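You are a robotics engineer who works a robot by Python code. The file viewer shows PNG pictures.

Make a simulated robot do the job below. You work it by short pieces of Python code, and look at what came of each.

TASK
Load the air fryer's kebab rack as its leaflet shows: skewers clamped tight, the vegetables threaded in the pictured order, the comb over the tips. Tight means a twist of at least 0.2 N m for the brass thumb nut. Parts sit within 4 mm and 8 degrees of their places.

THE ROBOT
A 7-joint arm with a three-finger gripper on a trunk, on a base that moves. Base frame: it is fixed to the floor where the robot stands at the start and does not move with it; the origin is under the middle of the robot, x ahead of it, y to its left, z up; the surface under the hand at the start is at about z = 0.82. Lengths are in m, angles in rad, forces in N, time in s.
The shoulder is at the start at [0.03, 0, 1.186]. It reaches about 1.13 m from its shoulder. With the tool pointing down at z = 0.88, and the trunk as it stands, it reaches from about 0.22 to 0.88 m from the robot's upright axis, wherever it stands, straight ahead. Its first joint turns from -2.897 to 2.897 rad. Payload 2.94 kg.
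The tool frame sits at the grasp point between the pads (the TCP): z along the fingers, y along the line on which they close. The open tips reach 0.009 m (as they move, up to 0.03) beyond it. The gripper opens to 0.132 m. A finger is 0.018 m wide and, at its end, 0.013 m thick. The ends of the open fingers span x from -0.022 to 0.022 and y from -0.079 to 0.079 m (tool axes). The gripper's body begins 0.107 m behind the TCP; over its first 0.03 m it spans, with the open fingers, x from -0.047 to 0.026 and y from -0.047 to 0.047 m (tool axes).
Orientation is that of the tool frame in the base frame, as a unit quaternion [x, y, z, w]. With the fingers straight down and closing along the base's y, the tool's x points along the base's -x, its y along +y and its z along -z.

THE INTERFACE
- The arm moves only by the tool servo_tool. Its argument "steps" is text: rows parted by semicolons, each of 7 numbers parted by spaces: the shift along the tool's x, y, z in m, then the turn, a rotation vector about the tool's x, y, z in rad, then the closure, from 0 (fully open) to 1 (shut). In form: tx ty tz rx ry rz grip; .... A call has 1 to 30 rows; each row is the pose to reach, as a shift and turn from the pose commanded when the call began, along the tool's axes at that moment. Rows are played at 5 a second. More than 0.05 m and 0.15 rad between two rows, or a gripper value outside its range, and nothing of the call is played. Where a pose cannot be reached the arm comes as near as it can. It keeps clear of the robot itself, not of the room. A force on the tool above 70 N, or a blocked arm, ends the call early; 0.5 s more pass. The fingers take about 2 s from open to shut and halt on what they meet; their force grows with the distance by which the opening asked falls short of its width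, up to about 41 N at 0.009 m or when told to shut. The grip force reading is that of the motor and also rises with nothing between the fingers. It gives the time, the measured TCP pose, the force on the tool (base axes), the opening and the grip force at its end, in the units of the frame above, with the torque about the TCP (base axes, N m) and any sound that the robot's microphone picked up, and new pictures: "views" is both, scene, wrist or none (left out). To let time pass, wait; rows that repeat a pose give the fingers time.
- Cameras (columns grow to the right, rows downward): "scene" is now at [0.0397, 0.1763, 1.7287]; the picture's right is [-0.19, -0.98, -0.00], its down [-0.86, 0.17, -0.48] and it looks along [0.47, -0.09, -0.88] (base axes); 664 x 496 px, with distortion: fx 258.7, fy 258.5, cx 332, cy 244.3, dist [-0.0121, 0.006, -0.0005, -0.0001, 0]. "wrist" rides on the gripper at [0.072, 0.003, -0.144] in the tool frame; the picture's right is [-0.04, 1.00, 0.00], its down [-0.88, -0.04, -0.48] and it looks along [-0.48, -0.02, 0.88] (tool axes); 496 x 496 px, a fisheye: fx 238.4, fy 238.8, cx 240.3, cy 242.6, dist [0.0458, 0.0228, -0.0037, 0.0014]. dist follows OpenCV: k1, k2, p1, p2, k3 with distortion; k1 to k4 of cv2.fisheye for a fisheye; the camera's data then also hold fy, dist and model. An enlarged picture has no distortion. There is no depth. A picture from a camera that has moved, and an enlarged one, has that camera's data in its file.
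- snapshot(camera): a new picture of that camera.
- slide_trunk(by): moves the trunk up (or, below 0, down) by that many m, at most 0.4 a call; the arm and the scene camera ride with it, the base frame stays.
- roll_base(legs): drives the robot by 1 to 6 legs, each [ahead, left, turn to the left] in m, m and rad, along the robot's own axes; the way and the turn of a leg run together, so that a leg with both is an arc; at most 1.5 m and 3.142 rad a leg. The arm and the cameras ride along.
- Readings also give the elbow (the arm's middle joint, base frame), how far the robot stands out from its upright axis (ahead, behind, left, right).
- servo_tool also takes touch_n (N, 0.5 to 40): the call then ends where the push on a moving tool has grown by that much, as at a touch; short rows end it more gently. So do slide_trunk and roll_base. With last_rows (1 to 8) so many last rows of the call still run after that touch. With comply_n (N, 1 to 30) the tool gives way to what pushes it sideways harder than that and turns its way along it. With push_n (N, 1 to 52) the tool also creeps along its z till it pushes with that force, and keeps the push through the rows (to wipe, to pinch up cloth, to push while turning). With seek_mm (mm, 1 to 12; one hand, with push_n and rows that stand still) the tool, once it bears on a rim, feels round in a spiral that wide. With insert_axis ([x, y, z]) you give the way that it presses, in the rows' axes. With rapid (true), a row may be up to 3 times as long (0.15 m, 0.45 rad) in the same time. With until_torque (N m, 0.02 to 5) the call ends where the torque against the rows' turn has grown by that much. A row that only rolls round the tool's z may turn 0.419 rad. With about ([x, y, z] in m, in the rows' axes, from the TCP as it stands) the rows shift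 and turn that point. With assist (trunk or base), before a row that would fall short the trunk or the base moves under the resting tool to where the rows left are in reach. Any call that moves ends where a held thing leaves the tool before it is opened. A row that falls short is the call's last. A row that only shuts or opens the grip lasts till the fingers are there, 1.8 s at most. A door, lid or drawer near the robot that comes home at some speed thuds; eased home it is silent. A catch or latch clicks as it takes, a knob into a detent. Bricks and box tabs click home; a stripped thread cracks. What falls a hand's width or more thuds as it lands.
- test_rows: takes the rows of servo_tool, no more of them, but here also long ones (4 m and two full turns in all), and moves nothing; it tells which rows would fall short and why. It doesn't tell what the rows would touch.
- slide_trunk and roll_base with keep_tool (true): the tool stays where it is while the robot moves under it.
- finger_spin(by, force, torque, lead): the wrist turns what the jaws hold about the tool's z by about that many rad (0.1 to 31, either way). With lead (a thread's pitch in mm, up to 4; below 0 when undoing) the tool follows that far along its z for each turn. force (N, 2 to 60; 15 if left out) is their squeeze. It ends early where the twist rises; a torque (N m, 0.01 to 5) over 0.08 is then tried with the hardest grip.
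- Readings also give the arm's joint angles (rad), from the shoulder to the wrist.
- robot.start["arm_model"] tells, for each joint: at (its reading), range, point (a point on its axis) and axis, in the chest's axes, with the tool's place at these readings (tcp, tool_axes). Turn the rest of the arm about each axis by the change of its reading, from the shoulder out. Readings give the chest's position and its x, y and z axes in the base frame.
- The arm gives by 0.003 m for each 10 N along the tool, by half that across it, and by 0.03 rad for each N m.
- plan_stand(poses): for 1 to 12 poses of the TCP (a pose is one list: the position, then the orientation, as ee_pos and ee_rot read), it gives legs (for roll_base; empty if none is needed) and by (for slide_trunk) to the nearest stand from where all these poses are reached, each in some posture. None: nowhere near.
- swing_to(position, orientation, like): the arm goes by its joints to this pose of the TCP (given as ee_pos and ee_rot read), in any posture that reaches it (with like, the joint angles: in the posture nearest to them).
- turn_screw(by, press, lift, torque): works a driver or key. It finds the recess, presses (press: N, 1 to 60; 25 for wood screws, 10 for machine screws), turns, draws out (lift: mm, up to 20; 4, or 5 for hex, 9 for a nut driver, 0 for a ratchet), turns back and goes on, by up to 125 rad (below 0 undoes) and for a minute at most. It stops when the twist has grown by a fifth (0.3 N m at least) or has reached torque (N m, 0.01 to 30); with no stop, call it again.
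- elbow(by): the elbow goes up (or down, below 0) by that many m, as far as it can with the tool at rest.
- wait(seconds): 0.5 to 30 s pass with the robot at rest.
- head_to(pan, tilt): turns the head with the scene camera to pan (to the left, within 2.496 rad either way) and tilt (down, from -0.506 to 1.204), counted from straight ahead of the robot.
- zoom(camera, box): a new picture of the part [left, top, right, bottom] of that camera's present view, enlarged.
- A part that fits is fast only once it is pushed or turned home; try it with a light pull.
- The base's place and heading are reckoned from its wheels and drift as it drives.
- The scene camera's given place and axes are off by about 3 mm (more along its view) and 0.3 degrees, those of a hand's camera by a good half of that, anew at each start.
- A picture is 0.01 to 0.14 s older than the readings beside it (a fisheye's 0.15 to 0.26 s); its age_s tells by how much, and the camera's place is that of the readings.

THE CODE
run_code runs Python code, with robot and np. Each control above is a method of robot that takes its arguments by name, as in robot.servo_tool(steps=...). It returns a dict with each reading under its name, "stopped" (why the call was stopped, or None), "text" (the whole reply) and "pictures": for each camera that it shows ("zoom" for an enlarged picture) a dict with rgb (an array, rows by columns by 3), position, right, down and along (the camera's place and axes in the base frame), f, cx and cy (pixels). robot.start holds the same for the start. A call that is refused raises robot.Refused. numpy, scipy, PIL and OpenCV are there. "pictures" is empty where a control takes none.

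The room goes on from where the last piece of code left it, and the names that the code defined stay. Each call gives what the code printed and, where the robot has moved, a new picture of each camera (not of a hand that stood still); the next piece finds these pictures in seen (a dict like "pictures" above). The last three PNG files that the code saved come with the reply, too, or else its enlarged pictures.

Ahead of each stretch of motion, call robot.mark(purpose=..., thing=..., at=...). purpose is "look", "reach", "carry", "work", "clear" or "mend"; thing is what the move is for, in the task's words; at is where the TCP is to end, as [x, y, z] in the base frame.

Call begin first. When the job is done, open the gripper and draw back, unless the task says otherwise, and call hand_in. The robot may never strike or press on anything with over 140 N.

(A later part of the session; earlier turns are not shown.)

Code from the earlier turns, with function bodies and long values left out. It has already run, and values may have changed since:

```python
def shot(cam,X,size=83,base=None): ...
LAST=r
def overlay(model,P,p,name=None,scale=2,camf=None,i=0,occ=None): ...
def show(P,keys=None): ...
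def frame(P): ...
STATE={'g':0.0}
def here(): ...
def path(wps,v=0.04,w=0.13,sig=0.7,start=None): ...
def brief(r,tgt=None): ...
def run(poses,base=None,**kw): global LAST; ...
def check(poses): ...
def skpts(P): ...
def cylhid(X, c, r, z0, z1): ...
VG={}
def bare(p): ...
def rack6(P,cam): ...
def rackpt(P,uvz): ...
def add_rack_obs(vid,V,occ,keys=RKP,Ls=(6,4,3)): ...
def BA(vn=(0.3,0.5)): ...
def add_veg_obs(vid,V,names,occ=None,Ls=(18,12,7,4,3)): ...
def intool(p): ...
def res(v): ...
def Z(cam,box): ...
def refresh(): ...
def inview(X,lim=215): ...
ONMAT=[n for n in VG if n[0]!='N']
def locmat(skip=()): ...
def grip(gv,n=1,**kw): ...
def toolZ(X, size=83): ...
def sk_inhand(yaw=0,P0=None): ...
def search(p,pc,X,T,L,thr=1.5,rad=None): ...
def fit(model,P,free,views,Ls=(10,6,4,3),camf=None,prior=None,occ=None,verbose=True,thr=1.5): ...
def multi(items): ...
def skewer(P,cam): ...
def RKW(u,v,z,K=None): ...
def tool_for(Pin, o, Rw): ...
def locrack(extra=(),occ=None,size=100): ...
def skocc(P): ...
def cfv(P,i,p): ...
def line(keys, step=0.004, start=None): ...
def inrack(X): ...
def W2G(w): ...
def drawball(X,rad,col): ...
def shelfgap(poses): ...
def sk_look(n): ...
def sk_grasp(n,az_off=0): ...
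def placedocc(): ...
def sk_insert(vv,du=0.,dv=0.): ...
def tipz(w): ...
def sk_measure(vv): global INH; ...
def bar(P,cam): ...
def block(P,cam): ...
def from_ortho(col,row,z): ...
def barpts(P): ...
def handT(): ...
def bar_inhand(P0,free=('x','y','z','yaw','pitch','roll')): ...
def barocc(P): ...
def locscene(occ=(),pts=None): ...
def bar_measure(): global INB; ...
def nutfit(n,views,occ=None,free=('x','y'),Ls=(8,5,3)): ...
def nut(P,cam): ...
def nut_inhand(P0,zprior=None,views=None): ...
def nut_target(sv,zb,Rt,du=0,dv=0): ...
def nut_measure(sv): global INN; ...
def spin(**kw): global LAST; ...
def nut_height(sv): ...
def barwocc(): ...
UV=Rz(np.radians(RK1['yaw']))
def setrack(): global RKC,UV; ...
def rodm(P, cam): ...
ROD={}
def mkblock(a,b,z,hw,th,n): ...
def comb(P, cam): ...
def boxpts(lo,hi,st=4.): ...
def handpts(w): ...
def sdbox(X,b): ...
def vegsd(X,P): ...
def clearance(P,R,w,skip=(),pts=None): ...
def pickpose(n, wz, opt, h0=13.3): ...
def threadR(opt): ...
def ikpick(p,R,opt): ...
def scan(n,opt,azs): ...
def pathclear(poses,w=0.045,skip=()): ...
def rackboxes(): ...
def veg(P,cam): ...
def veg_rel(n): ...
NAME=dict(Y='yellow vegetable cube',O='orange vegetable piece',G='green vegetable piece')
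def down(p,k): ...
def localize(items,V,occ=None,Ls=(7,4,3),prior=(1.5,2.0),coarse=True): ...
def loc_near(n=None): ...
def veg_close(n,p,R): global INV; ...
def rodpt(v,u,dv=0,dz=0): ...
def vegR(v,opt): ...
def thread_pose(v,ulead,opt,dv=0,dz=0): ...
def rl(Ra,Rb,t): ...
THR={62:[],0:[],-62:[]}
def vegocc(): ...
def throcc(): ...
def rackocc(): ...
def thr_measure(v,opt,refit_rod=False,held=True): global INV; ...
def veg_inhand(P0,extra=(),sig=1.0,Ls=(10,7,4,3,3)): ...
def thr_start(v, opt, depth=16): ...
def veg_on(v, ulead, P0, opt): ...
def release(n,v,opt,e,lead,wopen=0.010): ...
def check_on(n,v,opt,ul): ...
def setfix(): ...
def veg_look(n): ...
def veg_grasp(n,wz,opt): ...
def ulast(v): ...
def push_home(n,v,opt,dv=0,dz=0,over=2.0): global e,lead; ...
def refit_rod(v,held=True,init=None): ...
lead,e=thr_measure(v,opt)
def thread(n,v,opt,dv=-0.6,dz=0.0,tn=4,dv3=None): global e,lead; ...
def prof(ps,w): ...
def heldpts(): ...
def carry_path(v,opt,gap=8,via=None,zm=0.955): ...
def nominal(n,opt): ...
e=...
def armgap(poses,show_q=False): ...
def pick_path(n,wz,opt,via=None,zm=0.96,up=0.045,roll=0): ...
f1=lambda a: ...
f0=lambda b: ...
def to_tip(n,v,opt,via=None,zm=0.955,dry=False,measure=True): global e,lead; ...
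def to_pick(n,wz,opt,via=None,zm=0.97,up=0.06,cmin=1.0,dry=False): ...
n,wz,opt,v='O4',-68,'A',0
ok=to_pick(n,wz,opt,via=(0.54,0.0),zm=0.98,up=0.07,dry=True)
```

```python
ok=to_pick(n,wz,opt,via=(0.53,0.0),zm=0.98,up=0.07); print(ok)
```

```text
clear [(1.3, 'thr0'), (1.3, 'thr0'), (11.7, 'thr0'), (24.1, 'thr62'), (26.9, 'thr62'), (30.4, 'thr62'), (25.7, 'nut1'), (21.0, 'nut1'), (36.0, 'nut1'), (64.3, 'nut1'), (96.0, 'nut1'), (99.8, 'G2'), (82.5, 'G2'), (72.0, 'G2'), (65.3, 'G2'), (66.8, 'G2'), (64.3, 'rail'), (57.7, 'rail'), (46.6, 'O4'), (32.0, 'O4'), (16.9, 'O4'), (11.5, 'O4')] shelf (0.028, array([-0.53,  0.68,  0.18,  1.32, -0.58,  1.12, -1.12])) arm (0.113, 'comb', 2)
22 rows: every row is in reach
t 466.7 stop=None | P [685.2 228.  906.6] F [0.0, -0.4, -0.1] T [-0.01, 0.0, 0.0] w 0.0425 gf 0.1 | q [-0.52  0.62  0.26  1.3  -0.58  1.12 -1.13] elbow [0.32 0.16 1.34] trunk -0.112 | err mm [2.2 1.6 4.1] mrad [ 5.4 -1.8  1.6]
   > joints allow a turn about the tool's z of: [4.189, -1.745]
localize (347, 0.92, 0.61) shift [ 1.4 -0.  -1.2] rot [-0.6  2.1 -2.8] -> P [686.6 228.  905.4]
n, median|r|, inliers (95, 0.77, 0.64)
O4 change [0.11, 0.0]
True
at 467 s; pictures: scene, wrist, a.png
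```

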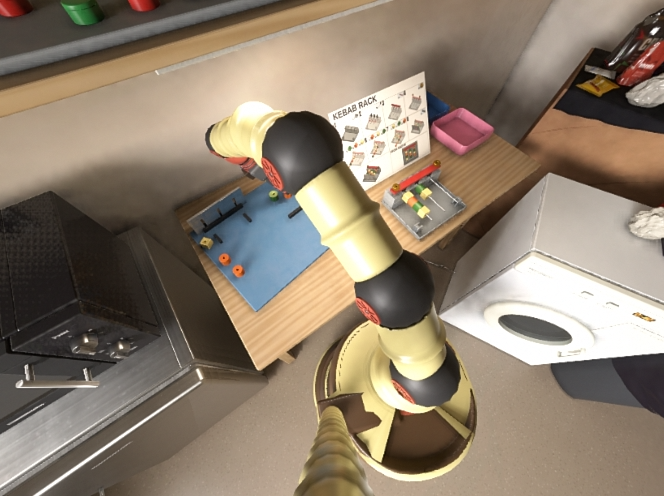

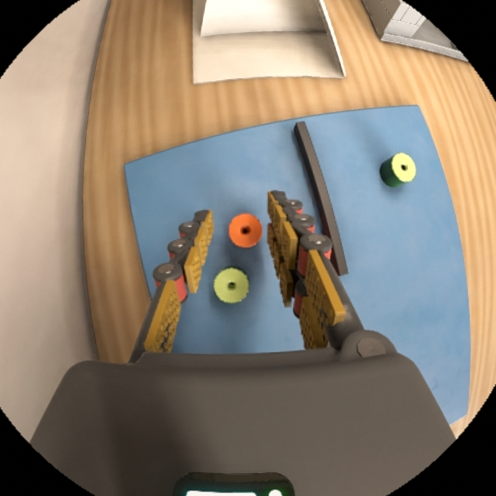

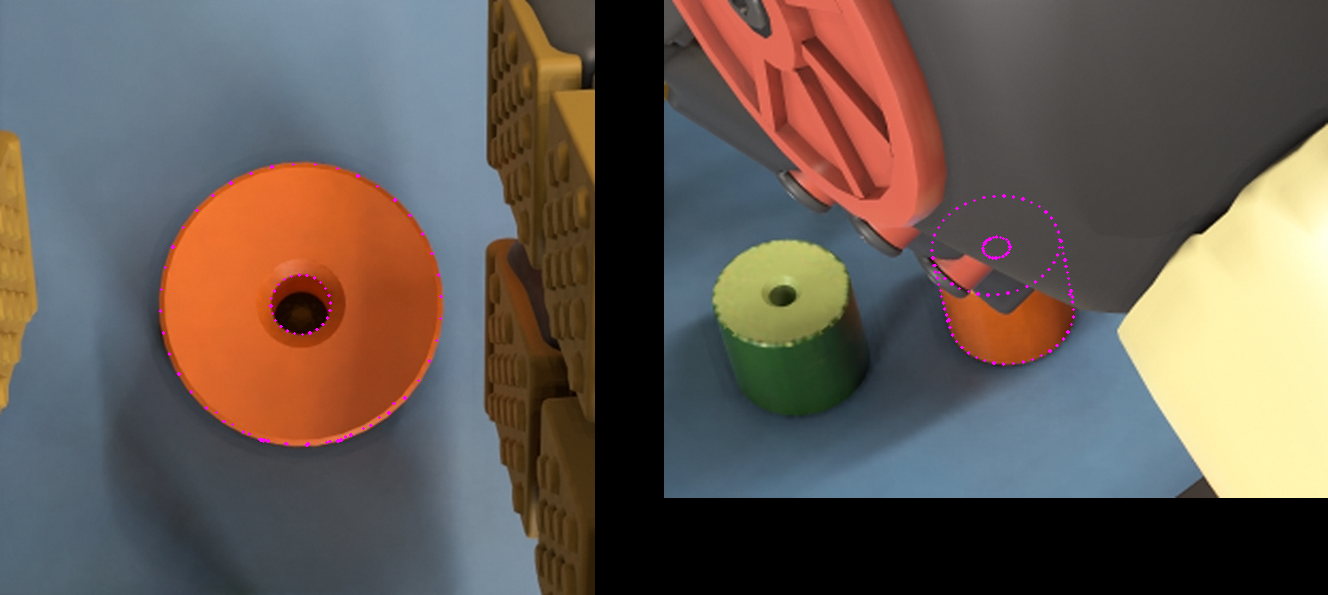

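```python
def veg_inhand(P0,extra=(),sig=1.0,Ls=(10,7,4,3,3)):
    P=dict(P0); P['_T']=handT(); w=shot('wrist',frame(P)[0]-frame(P)[1][:,2]*0.012,70)
    Ph,Rh=here(); a=P['r']*1e-3-0.0018
    oc=[(Ph,Rh,(-0.024,a,-0.1),(0.024,a+0.024,0.0315)),(Ph,Rh,(-0.0105,-a-0.024,-0.1),(0.0105,-a,0.0315)),(Ph,Rh,(-0.05,-0.055,-0.175),(0.017,0.055,-0.104))]
    free=['x','y','z','pitch','roll']+(['yaw'] if P['_cube'] else []); A=P['pitch']>0
    P=fit(veg,P,free,[[w]]+list(extra),Ls=Ls,occ=[oc]*(1+len(extra)),prior=dict(x=sig,y=0.5,z=sig*(.4 if A else 1),pitch=(30,.3) if A else 2*sig,roll=(0,0.3 if A else 0.6),yaw=(0,0.6))); show(P,free); return P,w
ok=veg_grasp(n,wz,opt); print(ok)
```

```text
clear at grip (np.float64(20.0), 'G1')
t 468.7 stop=None | P [683.6 222.7 869.8] F [0.0, -0.2, 0.8] T [0.01, 0.01, 0.02] w 0.0425 gf 0.0 | q [-0.52  0.64  0.28  1.31 -0.6   1.07 -1.09] elbow [0.32 0.17 1.33] trunk -0.112 | err mm [ 0.4 -3.7 -0.6] mrad [-3.2 -2.8  0.9]
   > joints allow a turn about the tool's z of: [4.014, -1.92]
localize (352, 1.11, 0.55) shift [-0.7  0.3  2.8] rot [ 1.3  1.2 -2.3] -> P [682.8 222.9 872.6]
left to go, world [ 0.3054  3.4053 -2.1585]
NOT CLOSED
False
at 469 s; pictures: scene, wrist, a.png
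```

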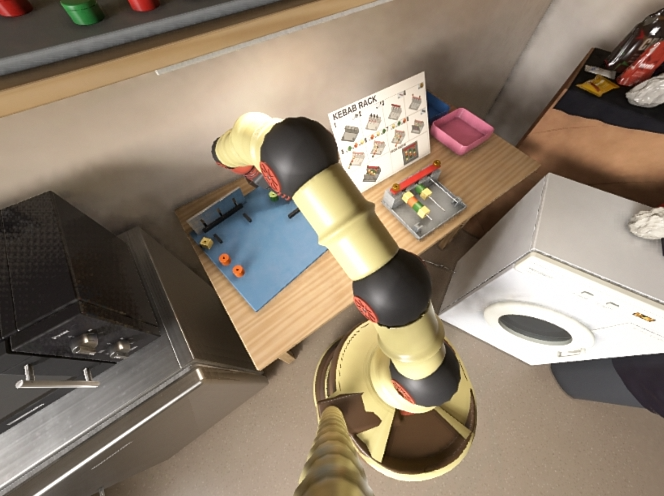

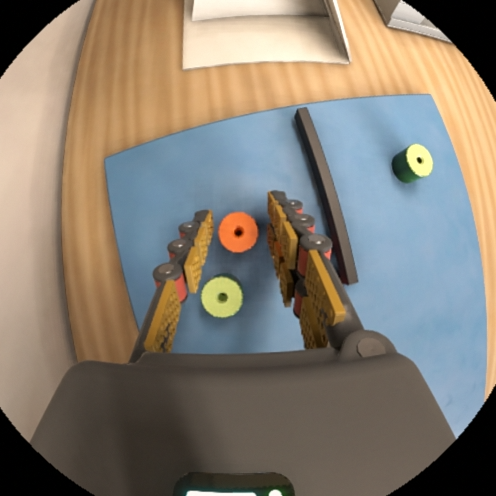

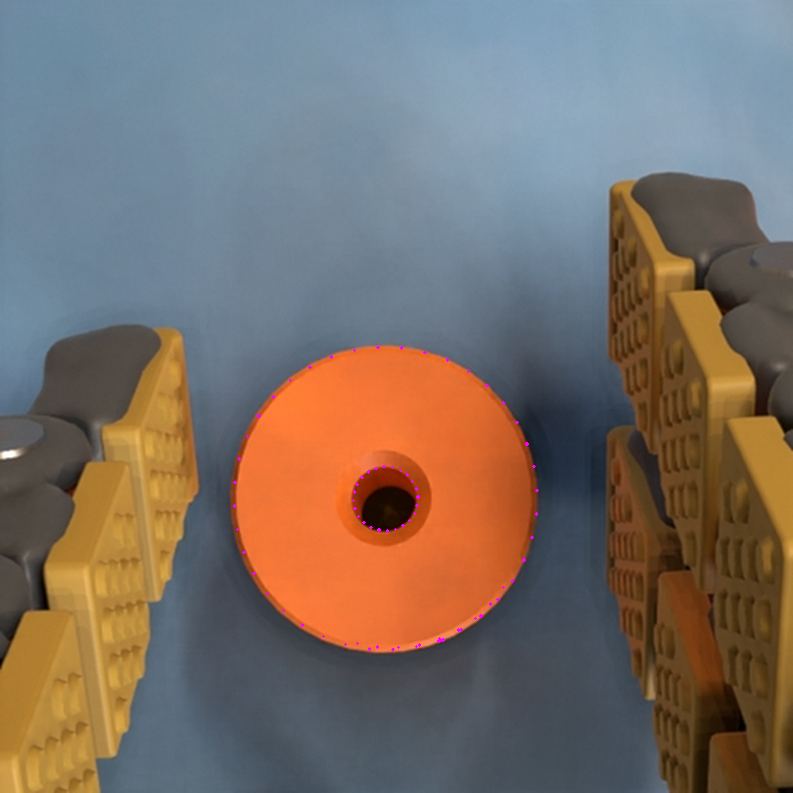

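```python
p,R=pickpose(n,wz,opt); veg_close(n,p+[0,0,0.0008],R)
```

```text
t 469.8 stop=None | P [683.7 226.6 868.6] F [0.5, 0.2, -0.2] T [0.02, 0.01, -0.01] w 0.0291 gf 18.0 | q [-0.53  0.65  0.28  1.3  -0.6   1.08 -1.09] elbow [0.32 0.17 1.33] trunk -0.112 | err mm [ 0.5  0.3 -3. ] mrad [-0.9 -1.5  0.3]
   > joints allow a turn about the tool's z of: [4.014, -1.92]
localize (231, 0.87, 0.6) shift [-0.3  0.3  0.4] rot [-5.6  6.4  0.6] -> P [683.3 226.9 869.1]
{'x': -0.25, 'y': -0.32, 'z': -15.37, 'yaw': 0.24, 'pitch': 30.37, 'roll': 0.48}
n, median|r|, inliers (85, 0.78, 0.62)
{'x': -0.89, 'y': 0.11, 'z': -15.69, 'pitch': 30.12, 'roll': 0.05}
at 470 s; pictures: scene, wrist, a.png
```

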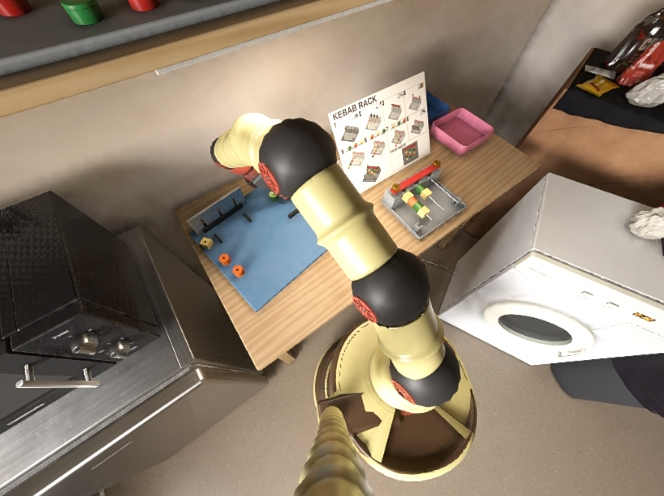

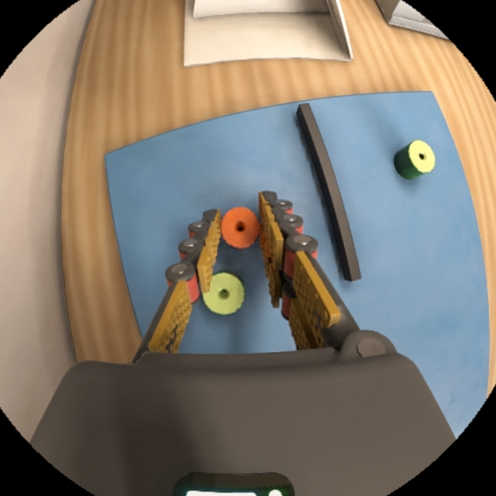

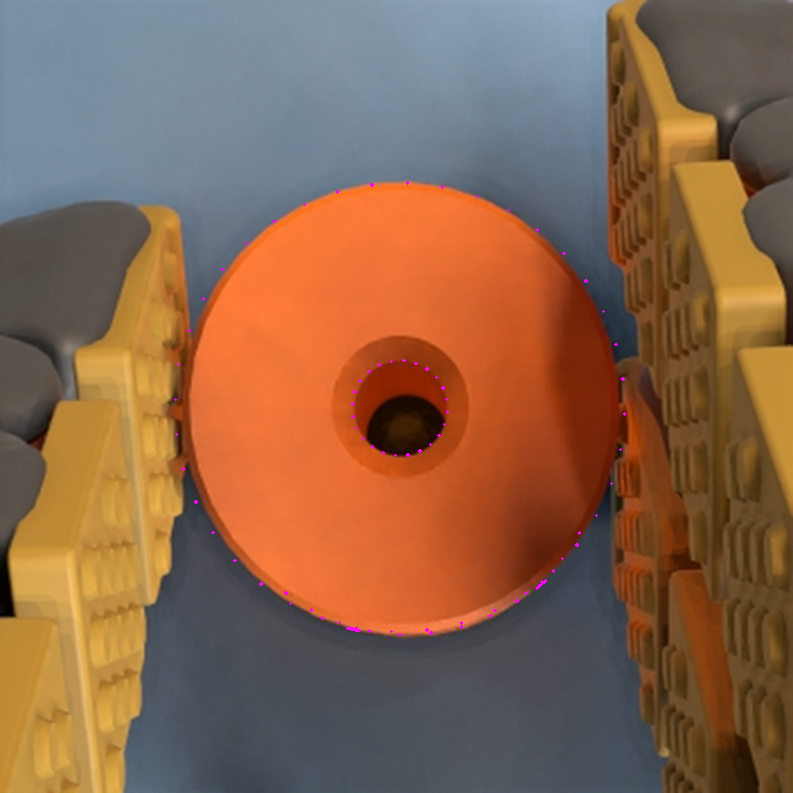

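```python
BIAS=[1.8,0.8]
def carry_path(v,opt,gap=8,via=None,zm=0.955):
    Ph,Rh=here(); pt,Rt=thread_pose(v,ROD[v]['ut']-gap,opt,*BIAS); U=UV[:,0]
    a=Ph+[0,0,0.04]; c=pt-U*0.03+[0,0,0.035]; m=(a+c)/2; m[2]=zm
    if via is not None: m[:2]=via
    return path([(a,Rh,None,0.025),(m,rl(Rh,Rt,0.5)),(c,Rt),(pt-U*0.016+[0,0,0.003],Rt,None,0.025),(pt,Rt,None,0.012)],sig=0.55,w=0.135),pt
to_tip(n,v,opt,via=(0.50,-0.03),zm=0.965,dry=True)
ps,pt=carry_path(v,opt,via=(0.50,-0.03),zm=0.965); pts=np.concatenate([handpts(LAST['width']),heldpts()]); print([clearance(p,R,0,(),pts) for p,R,g in ps])
```

```text
clear [(np.float64(17.2), 'G1'), (np.float64(18.9), 'G1')] (np.float64(11.2), 'rod0') shelf (0.037, array([ 1.14,  0.14,  0.78,  1.76,  1.32,  1.1 , -2.61])) arm (0.089, 'comb', 2)
NOT MOVED
[(np.float64(17.2), 'G1'), (np.float64(18.9), 'G1'), (np.float64(38.0), 'G1'), (np.float64(32.7), 'rail'), (np.float64(40.3), 'rail'), (np.float64(43.1), 'G2'), (np.float64(42.2), 'G2'), (np.float64(56.4), 'G2'), (np.float64(79.8), 'G2'), (np.float64(108.1), 'nut1'), (np.float64(83.2), 'nut1'), (np.float64(59.8), 'nut1'), (np.float64(54.1), 'nut1'), (np.float64(40.1), 'thr62'), (np.float64(21.5), 'thr62'), (np.float64(14.1), 'thr62'), (np.float64(21.6), 'rod62'), (np.float64(30.9), 'rod0'), (np.float64(30.5), 'rod0'), (np.float64(21.1), 'rod0'), (np.float64(11.2), 'rod0'), (np.float64(7.4), 'rod0')]
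at 470 s; pictures: none, as the robot has not moved
```

```python
ok=to_tip(n,v,opt,via=(0.48,-0.04),zm=0.97); print(ok)
```

```text
clear [(np.float64(17.2), 'G1'), (np.float64(18.4), 'G1')] (np.float64(10.9), 'rod0') shelf (0.037, array([ 1.14,  0.15,  0.76,  1.77,  1.32,  1.1 , -2.61])) arm (0.088, 'comb', 2)
23 rows: every row is in reach
t 475.0 stop=None | P [ 433.4 -315.9  881. ] F [-0.5, 1.5, -0.4] T [0.03, -0.02, -0.06] w 0.0291 gf 16.9 | q [ 1.14  0.13  0.8   1.75  1.33  1.1  -2.62] elbow [ 0.13 -0.22  1.37] trunk -0.112 | err mm [ 0.7  0.2 -6.3] mrad [ 7.3 -2.  -4.3]
   > joints allow a turn about the tool's z of: [5.76, -0.524]
localize (125, 0.53, 0.77) shift [-0.8 -2.1  0.6] rot [-0.1  1.   1.5] -> P [ 432.6 -318.1  881.5]
scene loc (174, 0.42, 0.86) [-0.36  0.15 -0.89 -0.18  0.12 -0.44]
rod (38, 0.21, 0.79) {'v0': -0.07, 'z0': -9.06, 'v1': 1.08, 'z1': -9.24, 'ut': -154.38}
n, median|r|, inliers (119, 0.89, 0.6)
{'x': -1.18, 'y': 0.08, 'z': -16.33, 'pitch': 29.8, 'roll': 0.01}
lead u -162.6 offset v,z [-0.   -4.99] trail [ 0.05 -4.95] rot deg [ 0.1 -0.1 -0.4]
True
at 475 s; pictures: scene, wrist, a.png
```

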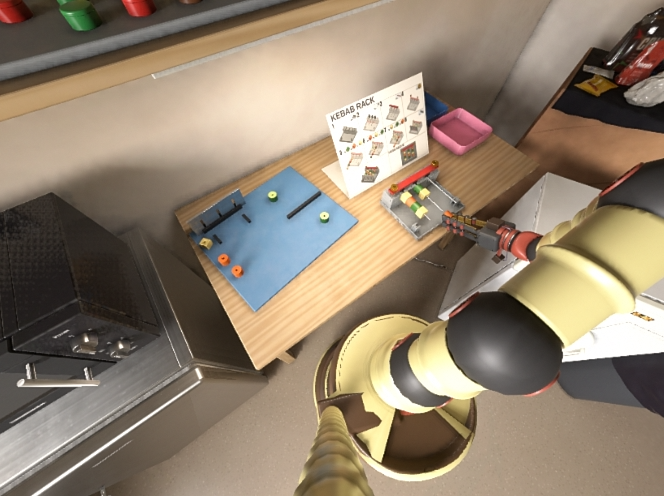

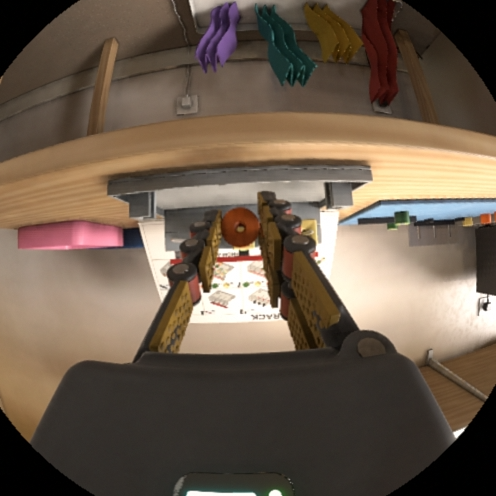

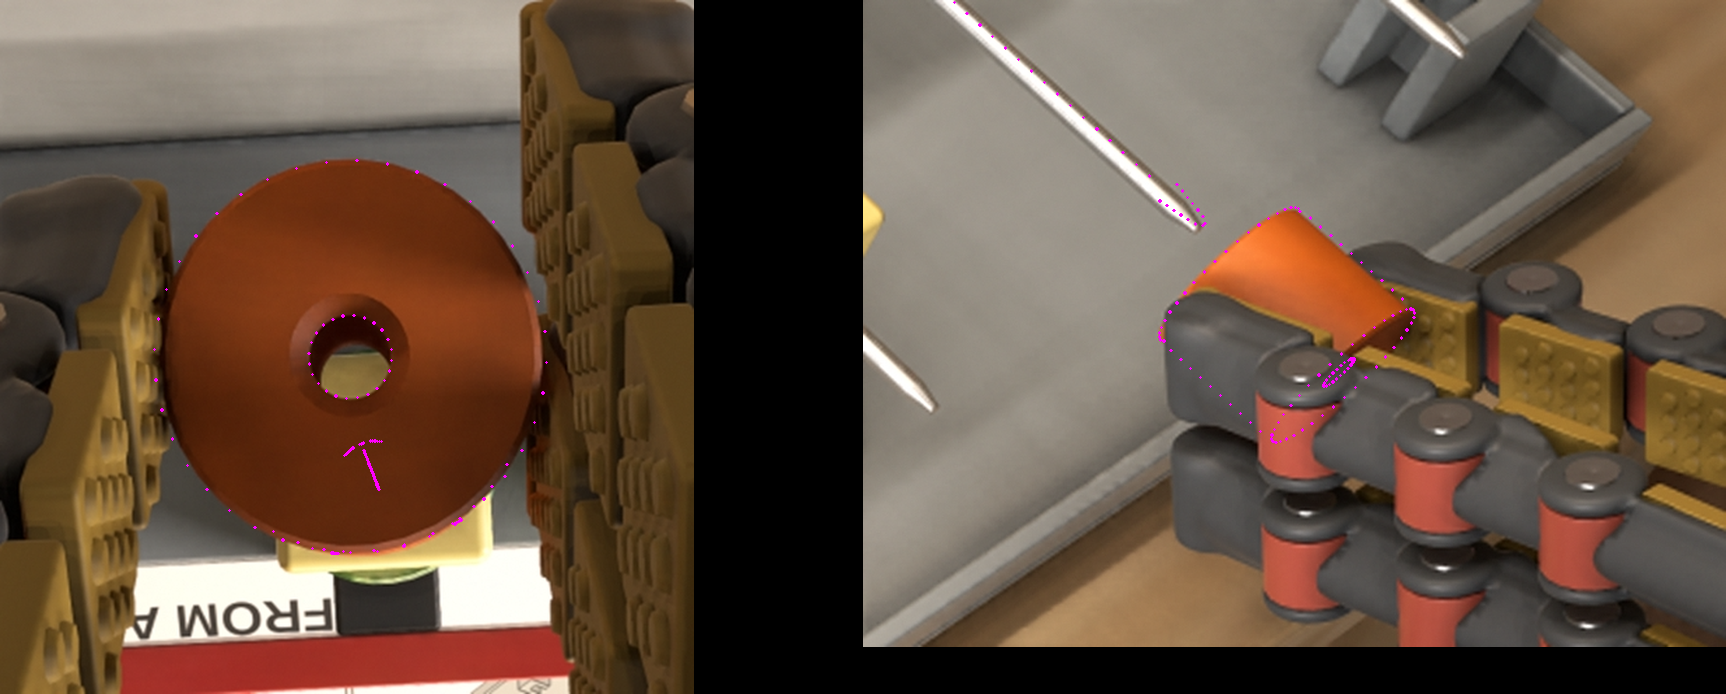

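```python
ROD[0].update(z1=-9.2,z0=-9.2,v0=0.0,v1=1.05)
ok=thread(n,v,opt,dv=-1.3,dz=0.0,tn=4,dv3=-2.2); print(ok); print(e)
```

```text
20 rows; clear (np.float64(10.8), 'rod0')
t 479.6 stop=None | P [ 513.2 -282.7  886.5] F [-2.4, -0.2, -0.2] T [-0.04, 0.07, 0.09] w 0.0291 gf 17.4 | q [ 0.95  0.14  0.8   1.73  1.5   1.02 -2.6 ] elbow [ 0.17 -0.19  1.37] trunk -0.112 | err mm [-2.5 -0.2  0.6] mrad [ 1.1 -7.  -1. ]
   > joints allow a turn about the tool's z of: [5.76, -0.524]
localize (178, 1.11, 0.53) shift [-1.4  0.8  0.3] rot [-1.2 -0.2 -0.4] -> P [ 511.8 -282.   886.8]
scene loc (148, 0.5, 0.87) [-0.27  0.17 -0.73 -0.13  0.07 -0.5 ]
rod (23, 0.82, 0.61) {'v0': -0.18, 'z0': -9.12, 'v1': 0.77, 'z1': -8.89, 'ut': -154.38}
n, median|r|, inliers (118, 0.93, 0.58)
{'x': -1.23, 'y': 0.1, 'z': -16.65, 'pitch': 30.18, 'roll': 0.19}
lead u -75.1 offset v,z [-0.23  0.98] trail [-0.12  0.65] rot deg [0.3 0.8 0.2]
gap to the one before 0.0
True
[ 0.     -0.2283  0.9783]
at 480 s; pictures: scene, wrist, a.png
```

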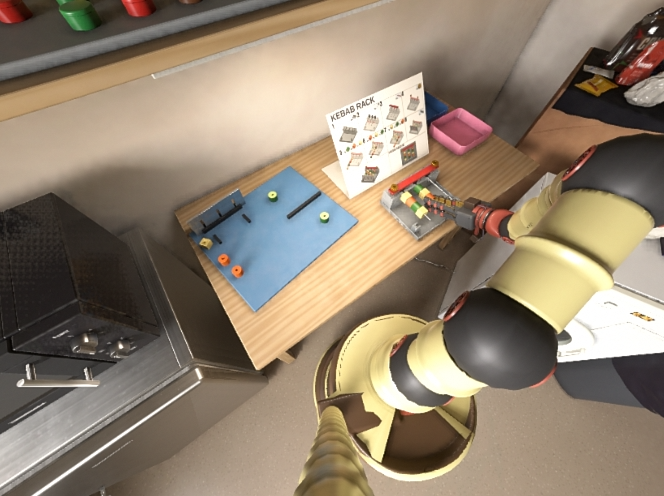

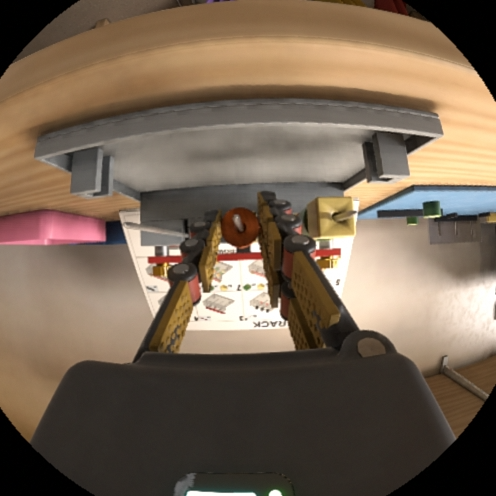

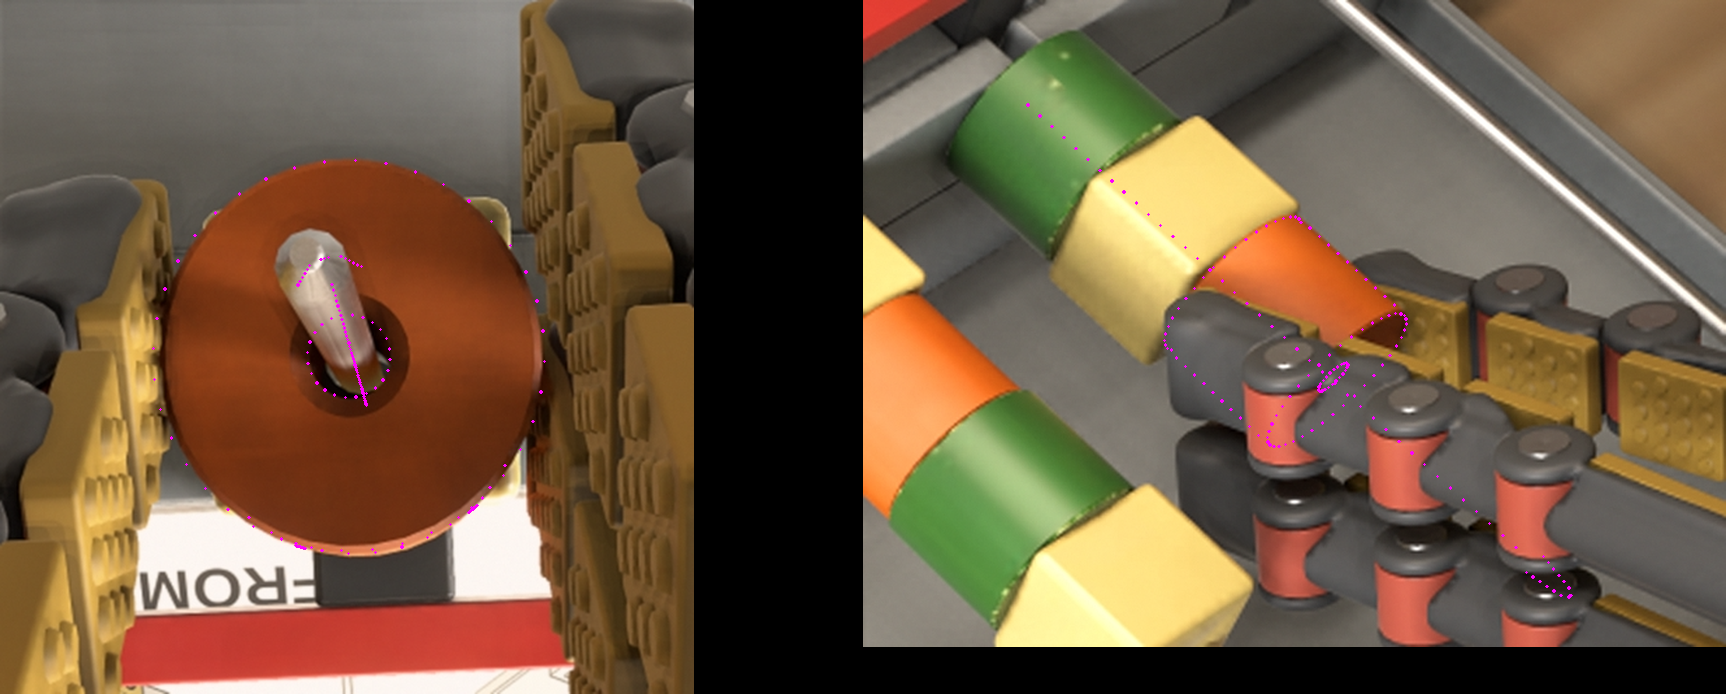

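```python
ROD[0].update(v1=0.4)
release(n,v,opt,np.array([0,0.3,0.8]),lead,wopen=0.010); print(THR[0])
n,wz,opt,v='G1',-70,'A',0
to_pick(n,wz,opt,via=(0.53,0.02),zm=0.98,up=0.07,dry=True)
```

```text
t 481.9 stop=None | P [ 515.6 -279.9  885.2] F [-0.2, 1.3, -0.4] T [0.0, 0.03, -0.03] w 0.0401 gf 0.1 | q [ 0.95  0.14  0.8   1.73  1.51  1.02 -2.6 ] elbow [ 0.17 -0.19  1.37] trunk -0.112 | err mm [ 3.7  2.3 -0.5] mrad [2.7 1.9 0.1]
   > joints allow a turn about the tool's z of: [5.76, -0.524]
localize (189, 1.15, 0.53) shift [-0.9 -0.8 -0.2] rot [-4.  -0.5 -2.6] -> P [ 514.8 -280.7  884.9]
scene loc (142, 0.51, 0.87) [-0.32  0.21 -0.74 -0.14 -0.02 -0.44]
n, median|r|, inliers (128, 0.89, 0.55)
O4 on skewer 0 lead u -75.5 {'x': 0.67, 'y': 0.39, 'z': 0.35}
[('G3', np.float64(-23.69288137486238), 25.5), ('Y2', np.float64(-48.869377959678246), np.float64(26.229146469531827)), ('O4', np.float64(-75.46832216683926), np.float64(25.06148679231527))]
clear [(3.5, 'thr0'), (3.5, 'thr0'), (10.8, 'thr0'), (23.5, 'thr62'), (26.3, 'thr62'), (32.2, 'thr62'), (33.2, 'nut1'), (24.3, 'nut1'), (43.8, 'nut1'), (75.1, 'nut1'), (109.0, 'G2'), (92.4, 'G2'), (79.2, 'G2'), (71.5, 'G2'), (67.6, 'G2'), (72.1, 'rail'), (62.7, 'rail'), (62.4, 'rail'), (46.7, 'G1'), (31.8, 'G1'), (16.9, 'G1'), (11.7, 'G1')] shelf (0.023, array([-0.59,  0.78,  0.09,  1.27, -0.55,  1.2 , -1.08])) arm (0.104, 'comb', 2)
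NOT MOVED
at 482 s; pictures: scene, wrist, a.png
```

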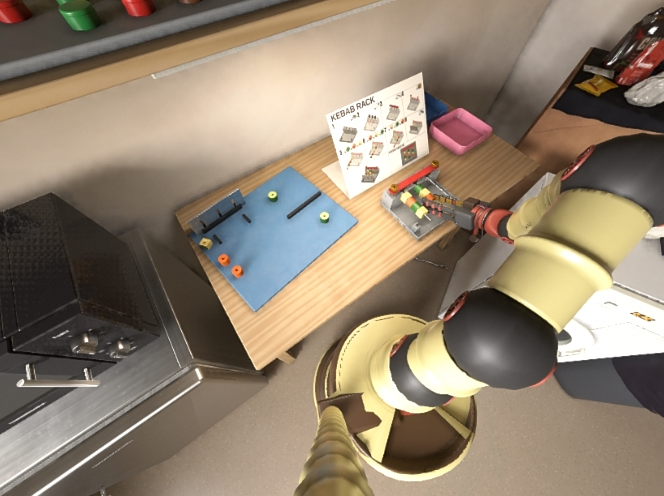

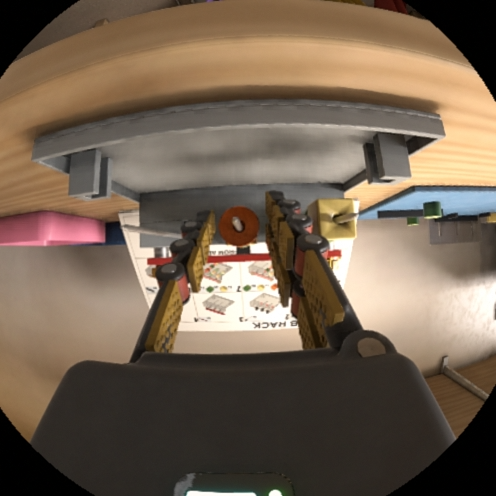

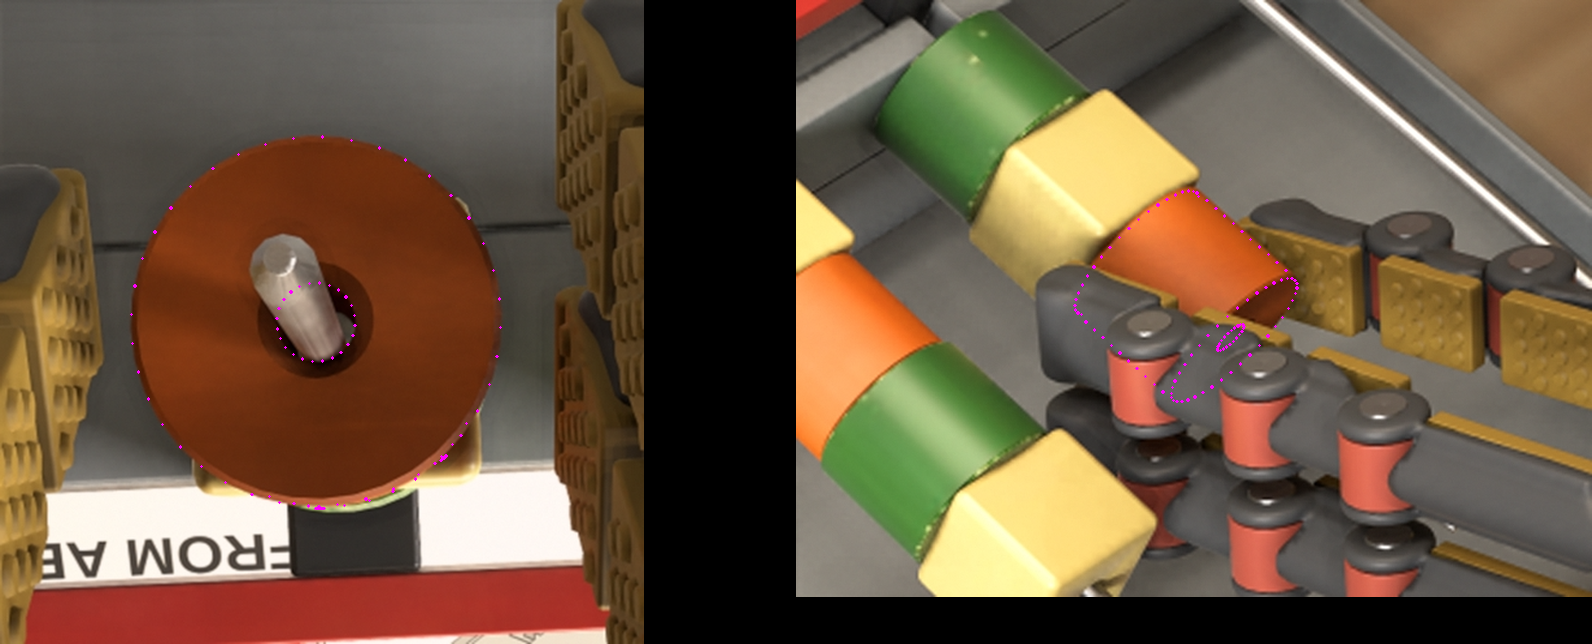

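```python
ok=to_pick(n,wz,opt,via=(0.53,0.02),zm=0.975,up=0.07); print(ok)
```

```text
clear [(3.5, 'thr0'), (3.5, 'thr0'), (10.8, 'thr0'), (23.3, 'thr62'), (25.6, 'thr62'), (31.0, 'thr62'), (31.7, 'nut1'), (21.8, 'nut1'), (42.0, 'nut1'), (73.9, 'nut1'), (105.5, 'G2'), (87.8, 'G2'), (74.9, 'G2'), (67.9, 'G2'), (64.7, 'G2'), (70.1, 'rail'), (61.0, 'rail'), (61.5, 'rail'), (46.5, 'G1'), (31.6, 'G1'), (17.0, 'G1'), (11.7, 'G1')] shelf (0.023, array([-0.59,  0.78,  0.09,  1.27, -0.55,  1.2 , -1.07])) arm (0.104, 'comb', 2)
22 rows: every row is in reach
t 487.4 stop=None | P [675.6 277.  903.3] F [-1.3, -0.1, 0.1] T [0.0, -0.01, -0.02] w 0.0449 gf 0.1 | q [-0.59  0.7   0.18  1.26 -0.55  1.18 -1.07] elbow [0.31 0.19 1.33] trunk -0.112 | err mm [-3.1  0.3  0.9] mrad [ 0.  -4.2  7.5]
   > joints allow a turn about the tool's z of: [4.014, -1.92]
localize (267, 0.89, 0.61) shift [-1.3  1.4  0.8] rot [-1.4  4.4 -1.8] -> P [674.3 278.4 904.1]
n, median|r|, inliers (97, 0.93, 0.57)
G1 change [0.1, 0.05]
True
at 487 s; pictures: scene, wrist, a.png
```

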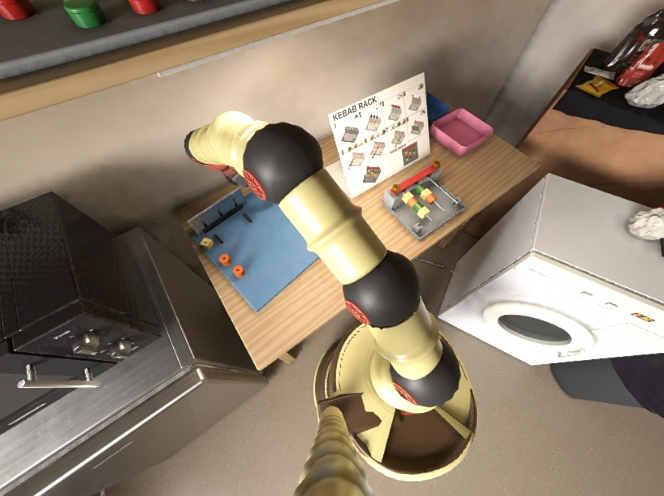

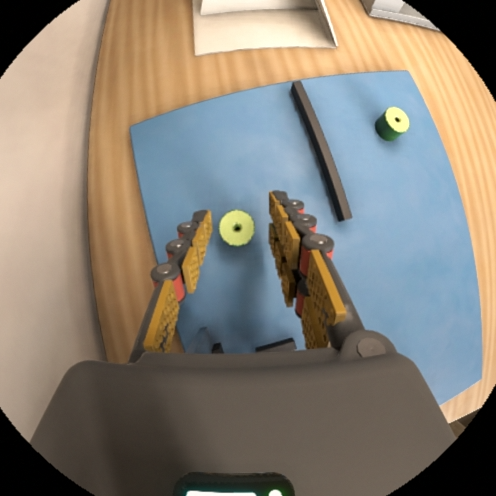

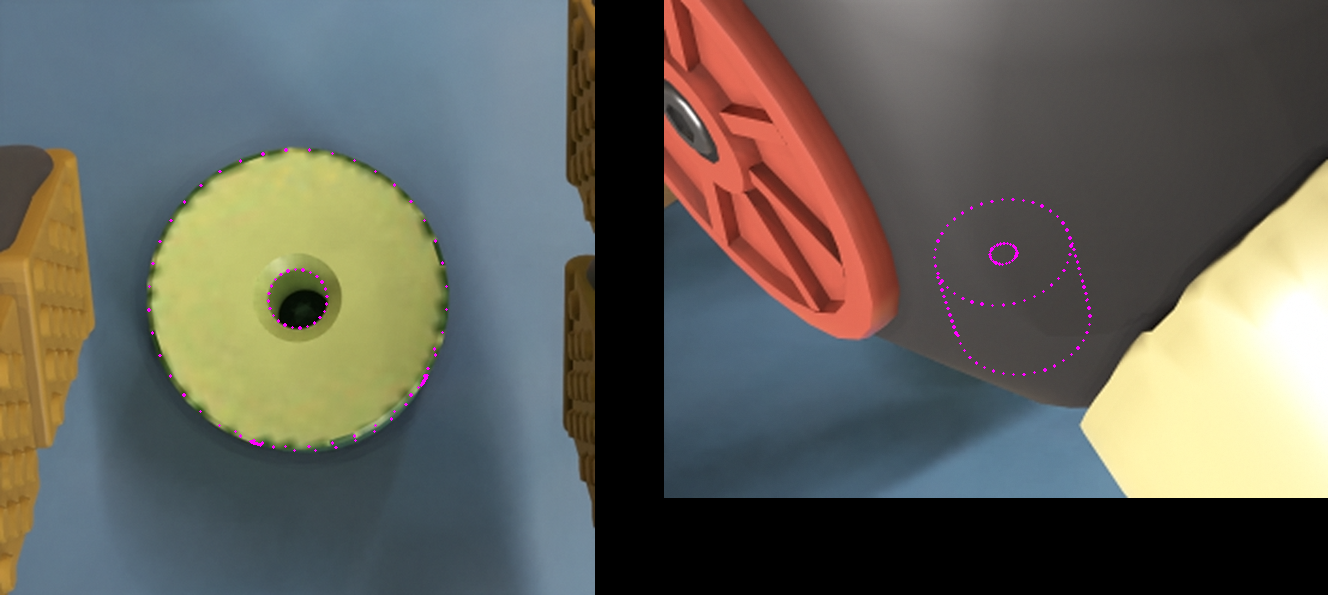

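```python
def veg_grasp(n,wz,opt,bias=(0,0,0)):
    p,R=pickpose(n,wz,opt); g0=STATE['g']; print('clear at grip',clearance(p,R,LAST['width'],skip=(n,))); pb=p+np.array(bias)*1e-3
    r=run(line([(pb+[0,0,0.024],R,g0)],0.006)+line([(pb,R,g0)],0.005,start=(pb+[0,0,0.024],R)),touch_n=4)
    loc_near(); Ph,Rh=here(); d=p-Ph; print('left to go, world',d*1e3)
    if np.linalg.norm(d)>0.005 or r['stopped']: overlay(veg,VG[n],toolZ([0,0,0.025],100),'a.png',scale=1.6); print('NOT CLOSED'); return False
    veg_close(n,p+[0,0,0.0005],R); return True
ok=veg_grasp(n,wz,opt,bias=(-0.5,1.8,0)); print(ok)
```

```text
clear at grip (np.float64(25.3), 'comb')
t 489.9 stop=None | P [680.2 277.3 870.5] F [0.2, 0.3, 0.1] T [0.02, -0.02, 0.02] w 0.0449 gf 0.1 | q [-0.59  0.74  0.2   1.25 -0.56  1.15 -1.05] elbow [0.32 0.2  1.32] trunk -0.112 | err mm [ 2.  -1.2  0.1] mrad [-0.  -2.9  7.4]
   > joints allow a turn about the tool's z of: [4.014, -1.92]
localize (251, 0.72, 0.64) shift [-1.7  0.8  0.1] rot [-0.6  3.8 -2.7] -> P [678.5 278.1 870.6]
left to go, world [ 0.1893 -1.3502 -0.195 ]
t 491.4 stop=None | P [680.  276.8 870.3] F [0.6, -0.2, 0.3] T [0.02, -0.02, 0.01] w 0.0309 gf 17.7 | q [-0.59  0.74  0.2   1.24 -0.56  1.15 -1.05] elbow [0.32 0.2  1.32] trunk -0.112 | err mm [ 1.3  0.1 -0.5] mrad [-1.2 -3.   1.3]
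   > joints allow a turn about the tool's z of: [4.014, -1.92]
localize (167, 0.93, 0.59) shift [0.9 2.7 2.1] rot [-1.2  3.7  0.4] -> P [680.9 279.5 872.5]
{'x': -0.51, 'y': -3.03, 'z': -18.74, 'yaw': 0.1, 'pitch': 30.13, 'roll': 0.2}
n, median|r|, inliers (83, 0.72, 0.67)
{'x': -1.9, 'y': 0.14, 'z': -18.34, 'pitch': 30.43, 'roll': 0.12}
True
at 491 s; pictures: scene, wrist, a.png
```

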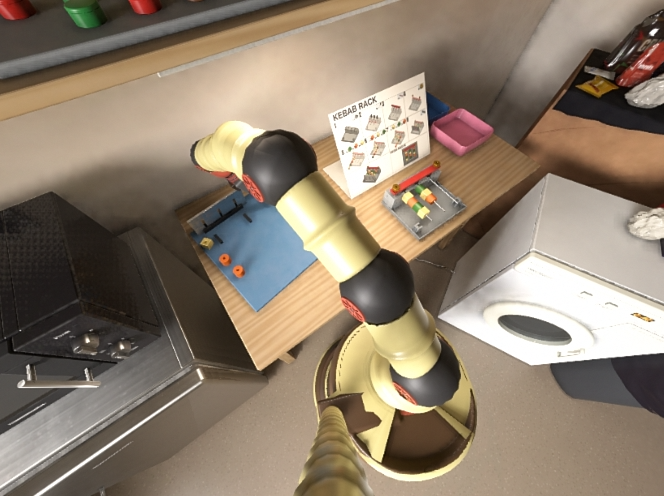

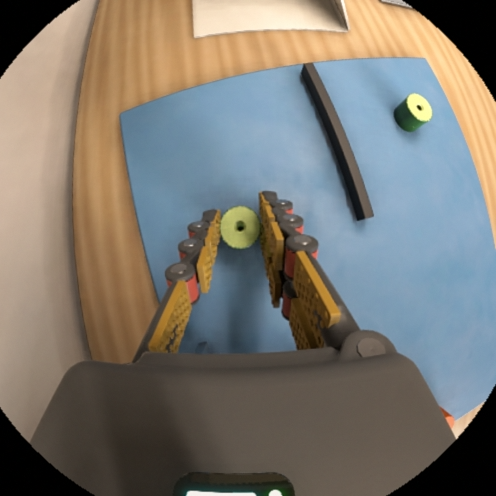

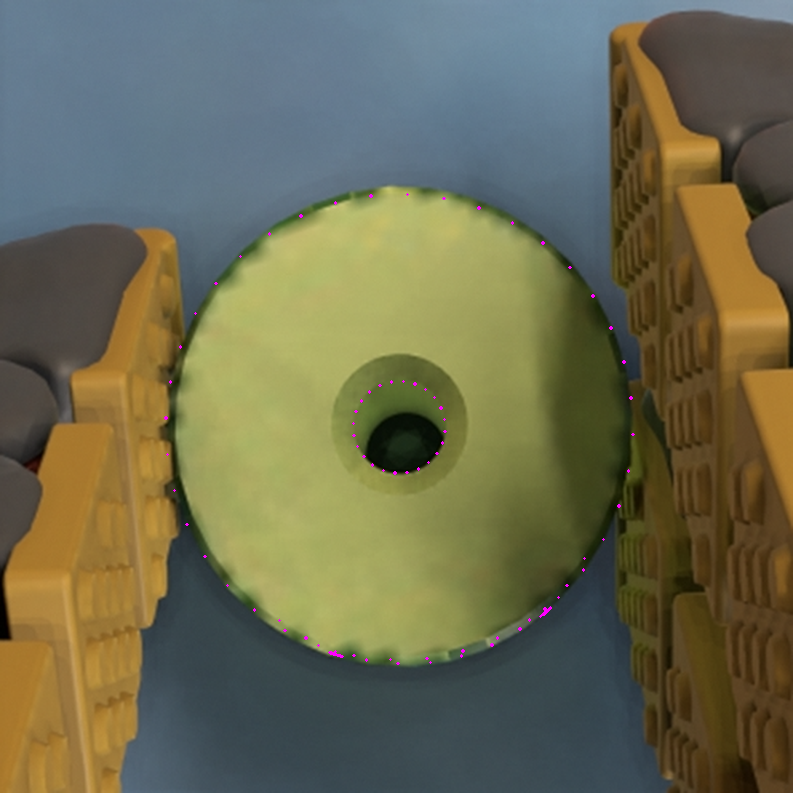

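```python
ONMAT.append(n); loc_near(); loc_near(); ONMAT.remove(n); P0=veg_rel(n); show(P0,['x','y','z','pitch','roll']); P0.update(y=0,z=-16.2,x=-0.9); INV,w=veg_inhand(P0)
BIAS[:]=[1.5,2.8]
ok=to_tip(n,v,opt,via=(0.48,-0.03),zm=0.97); print(ok)
```

```text
localize (234, 1.02, 0.59) shift [-1.7 -1.9 -2.8] rot [-1.1  4.3  2.3] -> P [679.2 277.7 869.7]
localize (235, 0.79, 0.67) shift [ 0.2 -0.  -0.8] rot [-1.4  4.3 -0.7] -> P [679.4 277.6 868.9]
{'x': 0.21, 'y': -0.89, 'z': -14.99, 'pitch': 30.09, 'roll': 0.88}
n, median|r|, inliers (86, 0.56, 0.69)
{'x': -0.82, 'y': 0.14, 'z': -16.32, 'pitch': 29.99, 'roll': -0.02}
clear [(np.float64(30.8), 'comb'), (np.float64(50.6), 'comb')] (np.float64(10.9), 'rod0') shelf (0.033, array([ 1.15,  0.18,  0.72,  1.8 ,  1.33,  1.1 , -2.63])) arm (0.078, 'comb', 2)
24 rows: every row is in reach
t 497.4 stop=None | P [ 427.7 -317.   882.5] F [0.3, -0.3, 0.3] T [0.0, 0.05, -0.01] w 0.0309 gf 17.7 | q [ 1.15  0.12  0.82  1.77  1.34  1.11 -2.63] elbow [ 0.13 -0.21  1.37] trunk -0.112 | err mm [-4.  -0.8 -6.8] mrad [ 7.3 -7.5 -9.9]
   > joints allow a turn about the tool's z of: [5.76, -0.349]
localize (120, 0.53, 0.7) shift [-1.8 -0.1  0.6] rot [2.2 0.9 0.8] -> P [ 425.9 -317.1  883.1]
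scene loc (175, 0.47, 0.86) [-0.42  0.25 -0.88 -0.16  0.12 -0.53]
rod (29, 0.32, 0.76) {'v0': -0.17, 'z0': -9.06, 'v1': -0.1, 'z1': -8.35, 'ut': -154.38}
n, median|r|, inliers (121, 1.08, 0.57)
{'x': -1.18, 'y': 0.18, 'z': -17.15, 'pitch': 29.9, 'roll': -0.09}
lead u -167.1 offset v,z [ 2.63 -3.14] trail [ 2.83 -3.36] rot deg [ 0.4  0.5 -0.3]
True
at 497 s; pictures: scene, wrist, a.png
```

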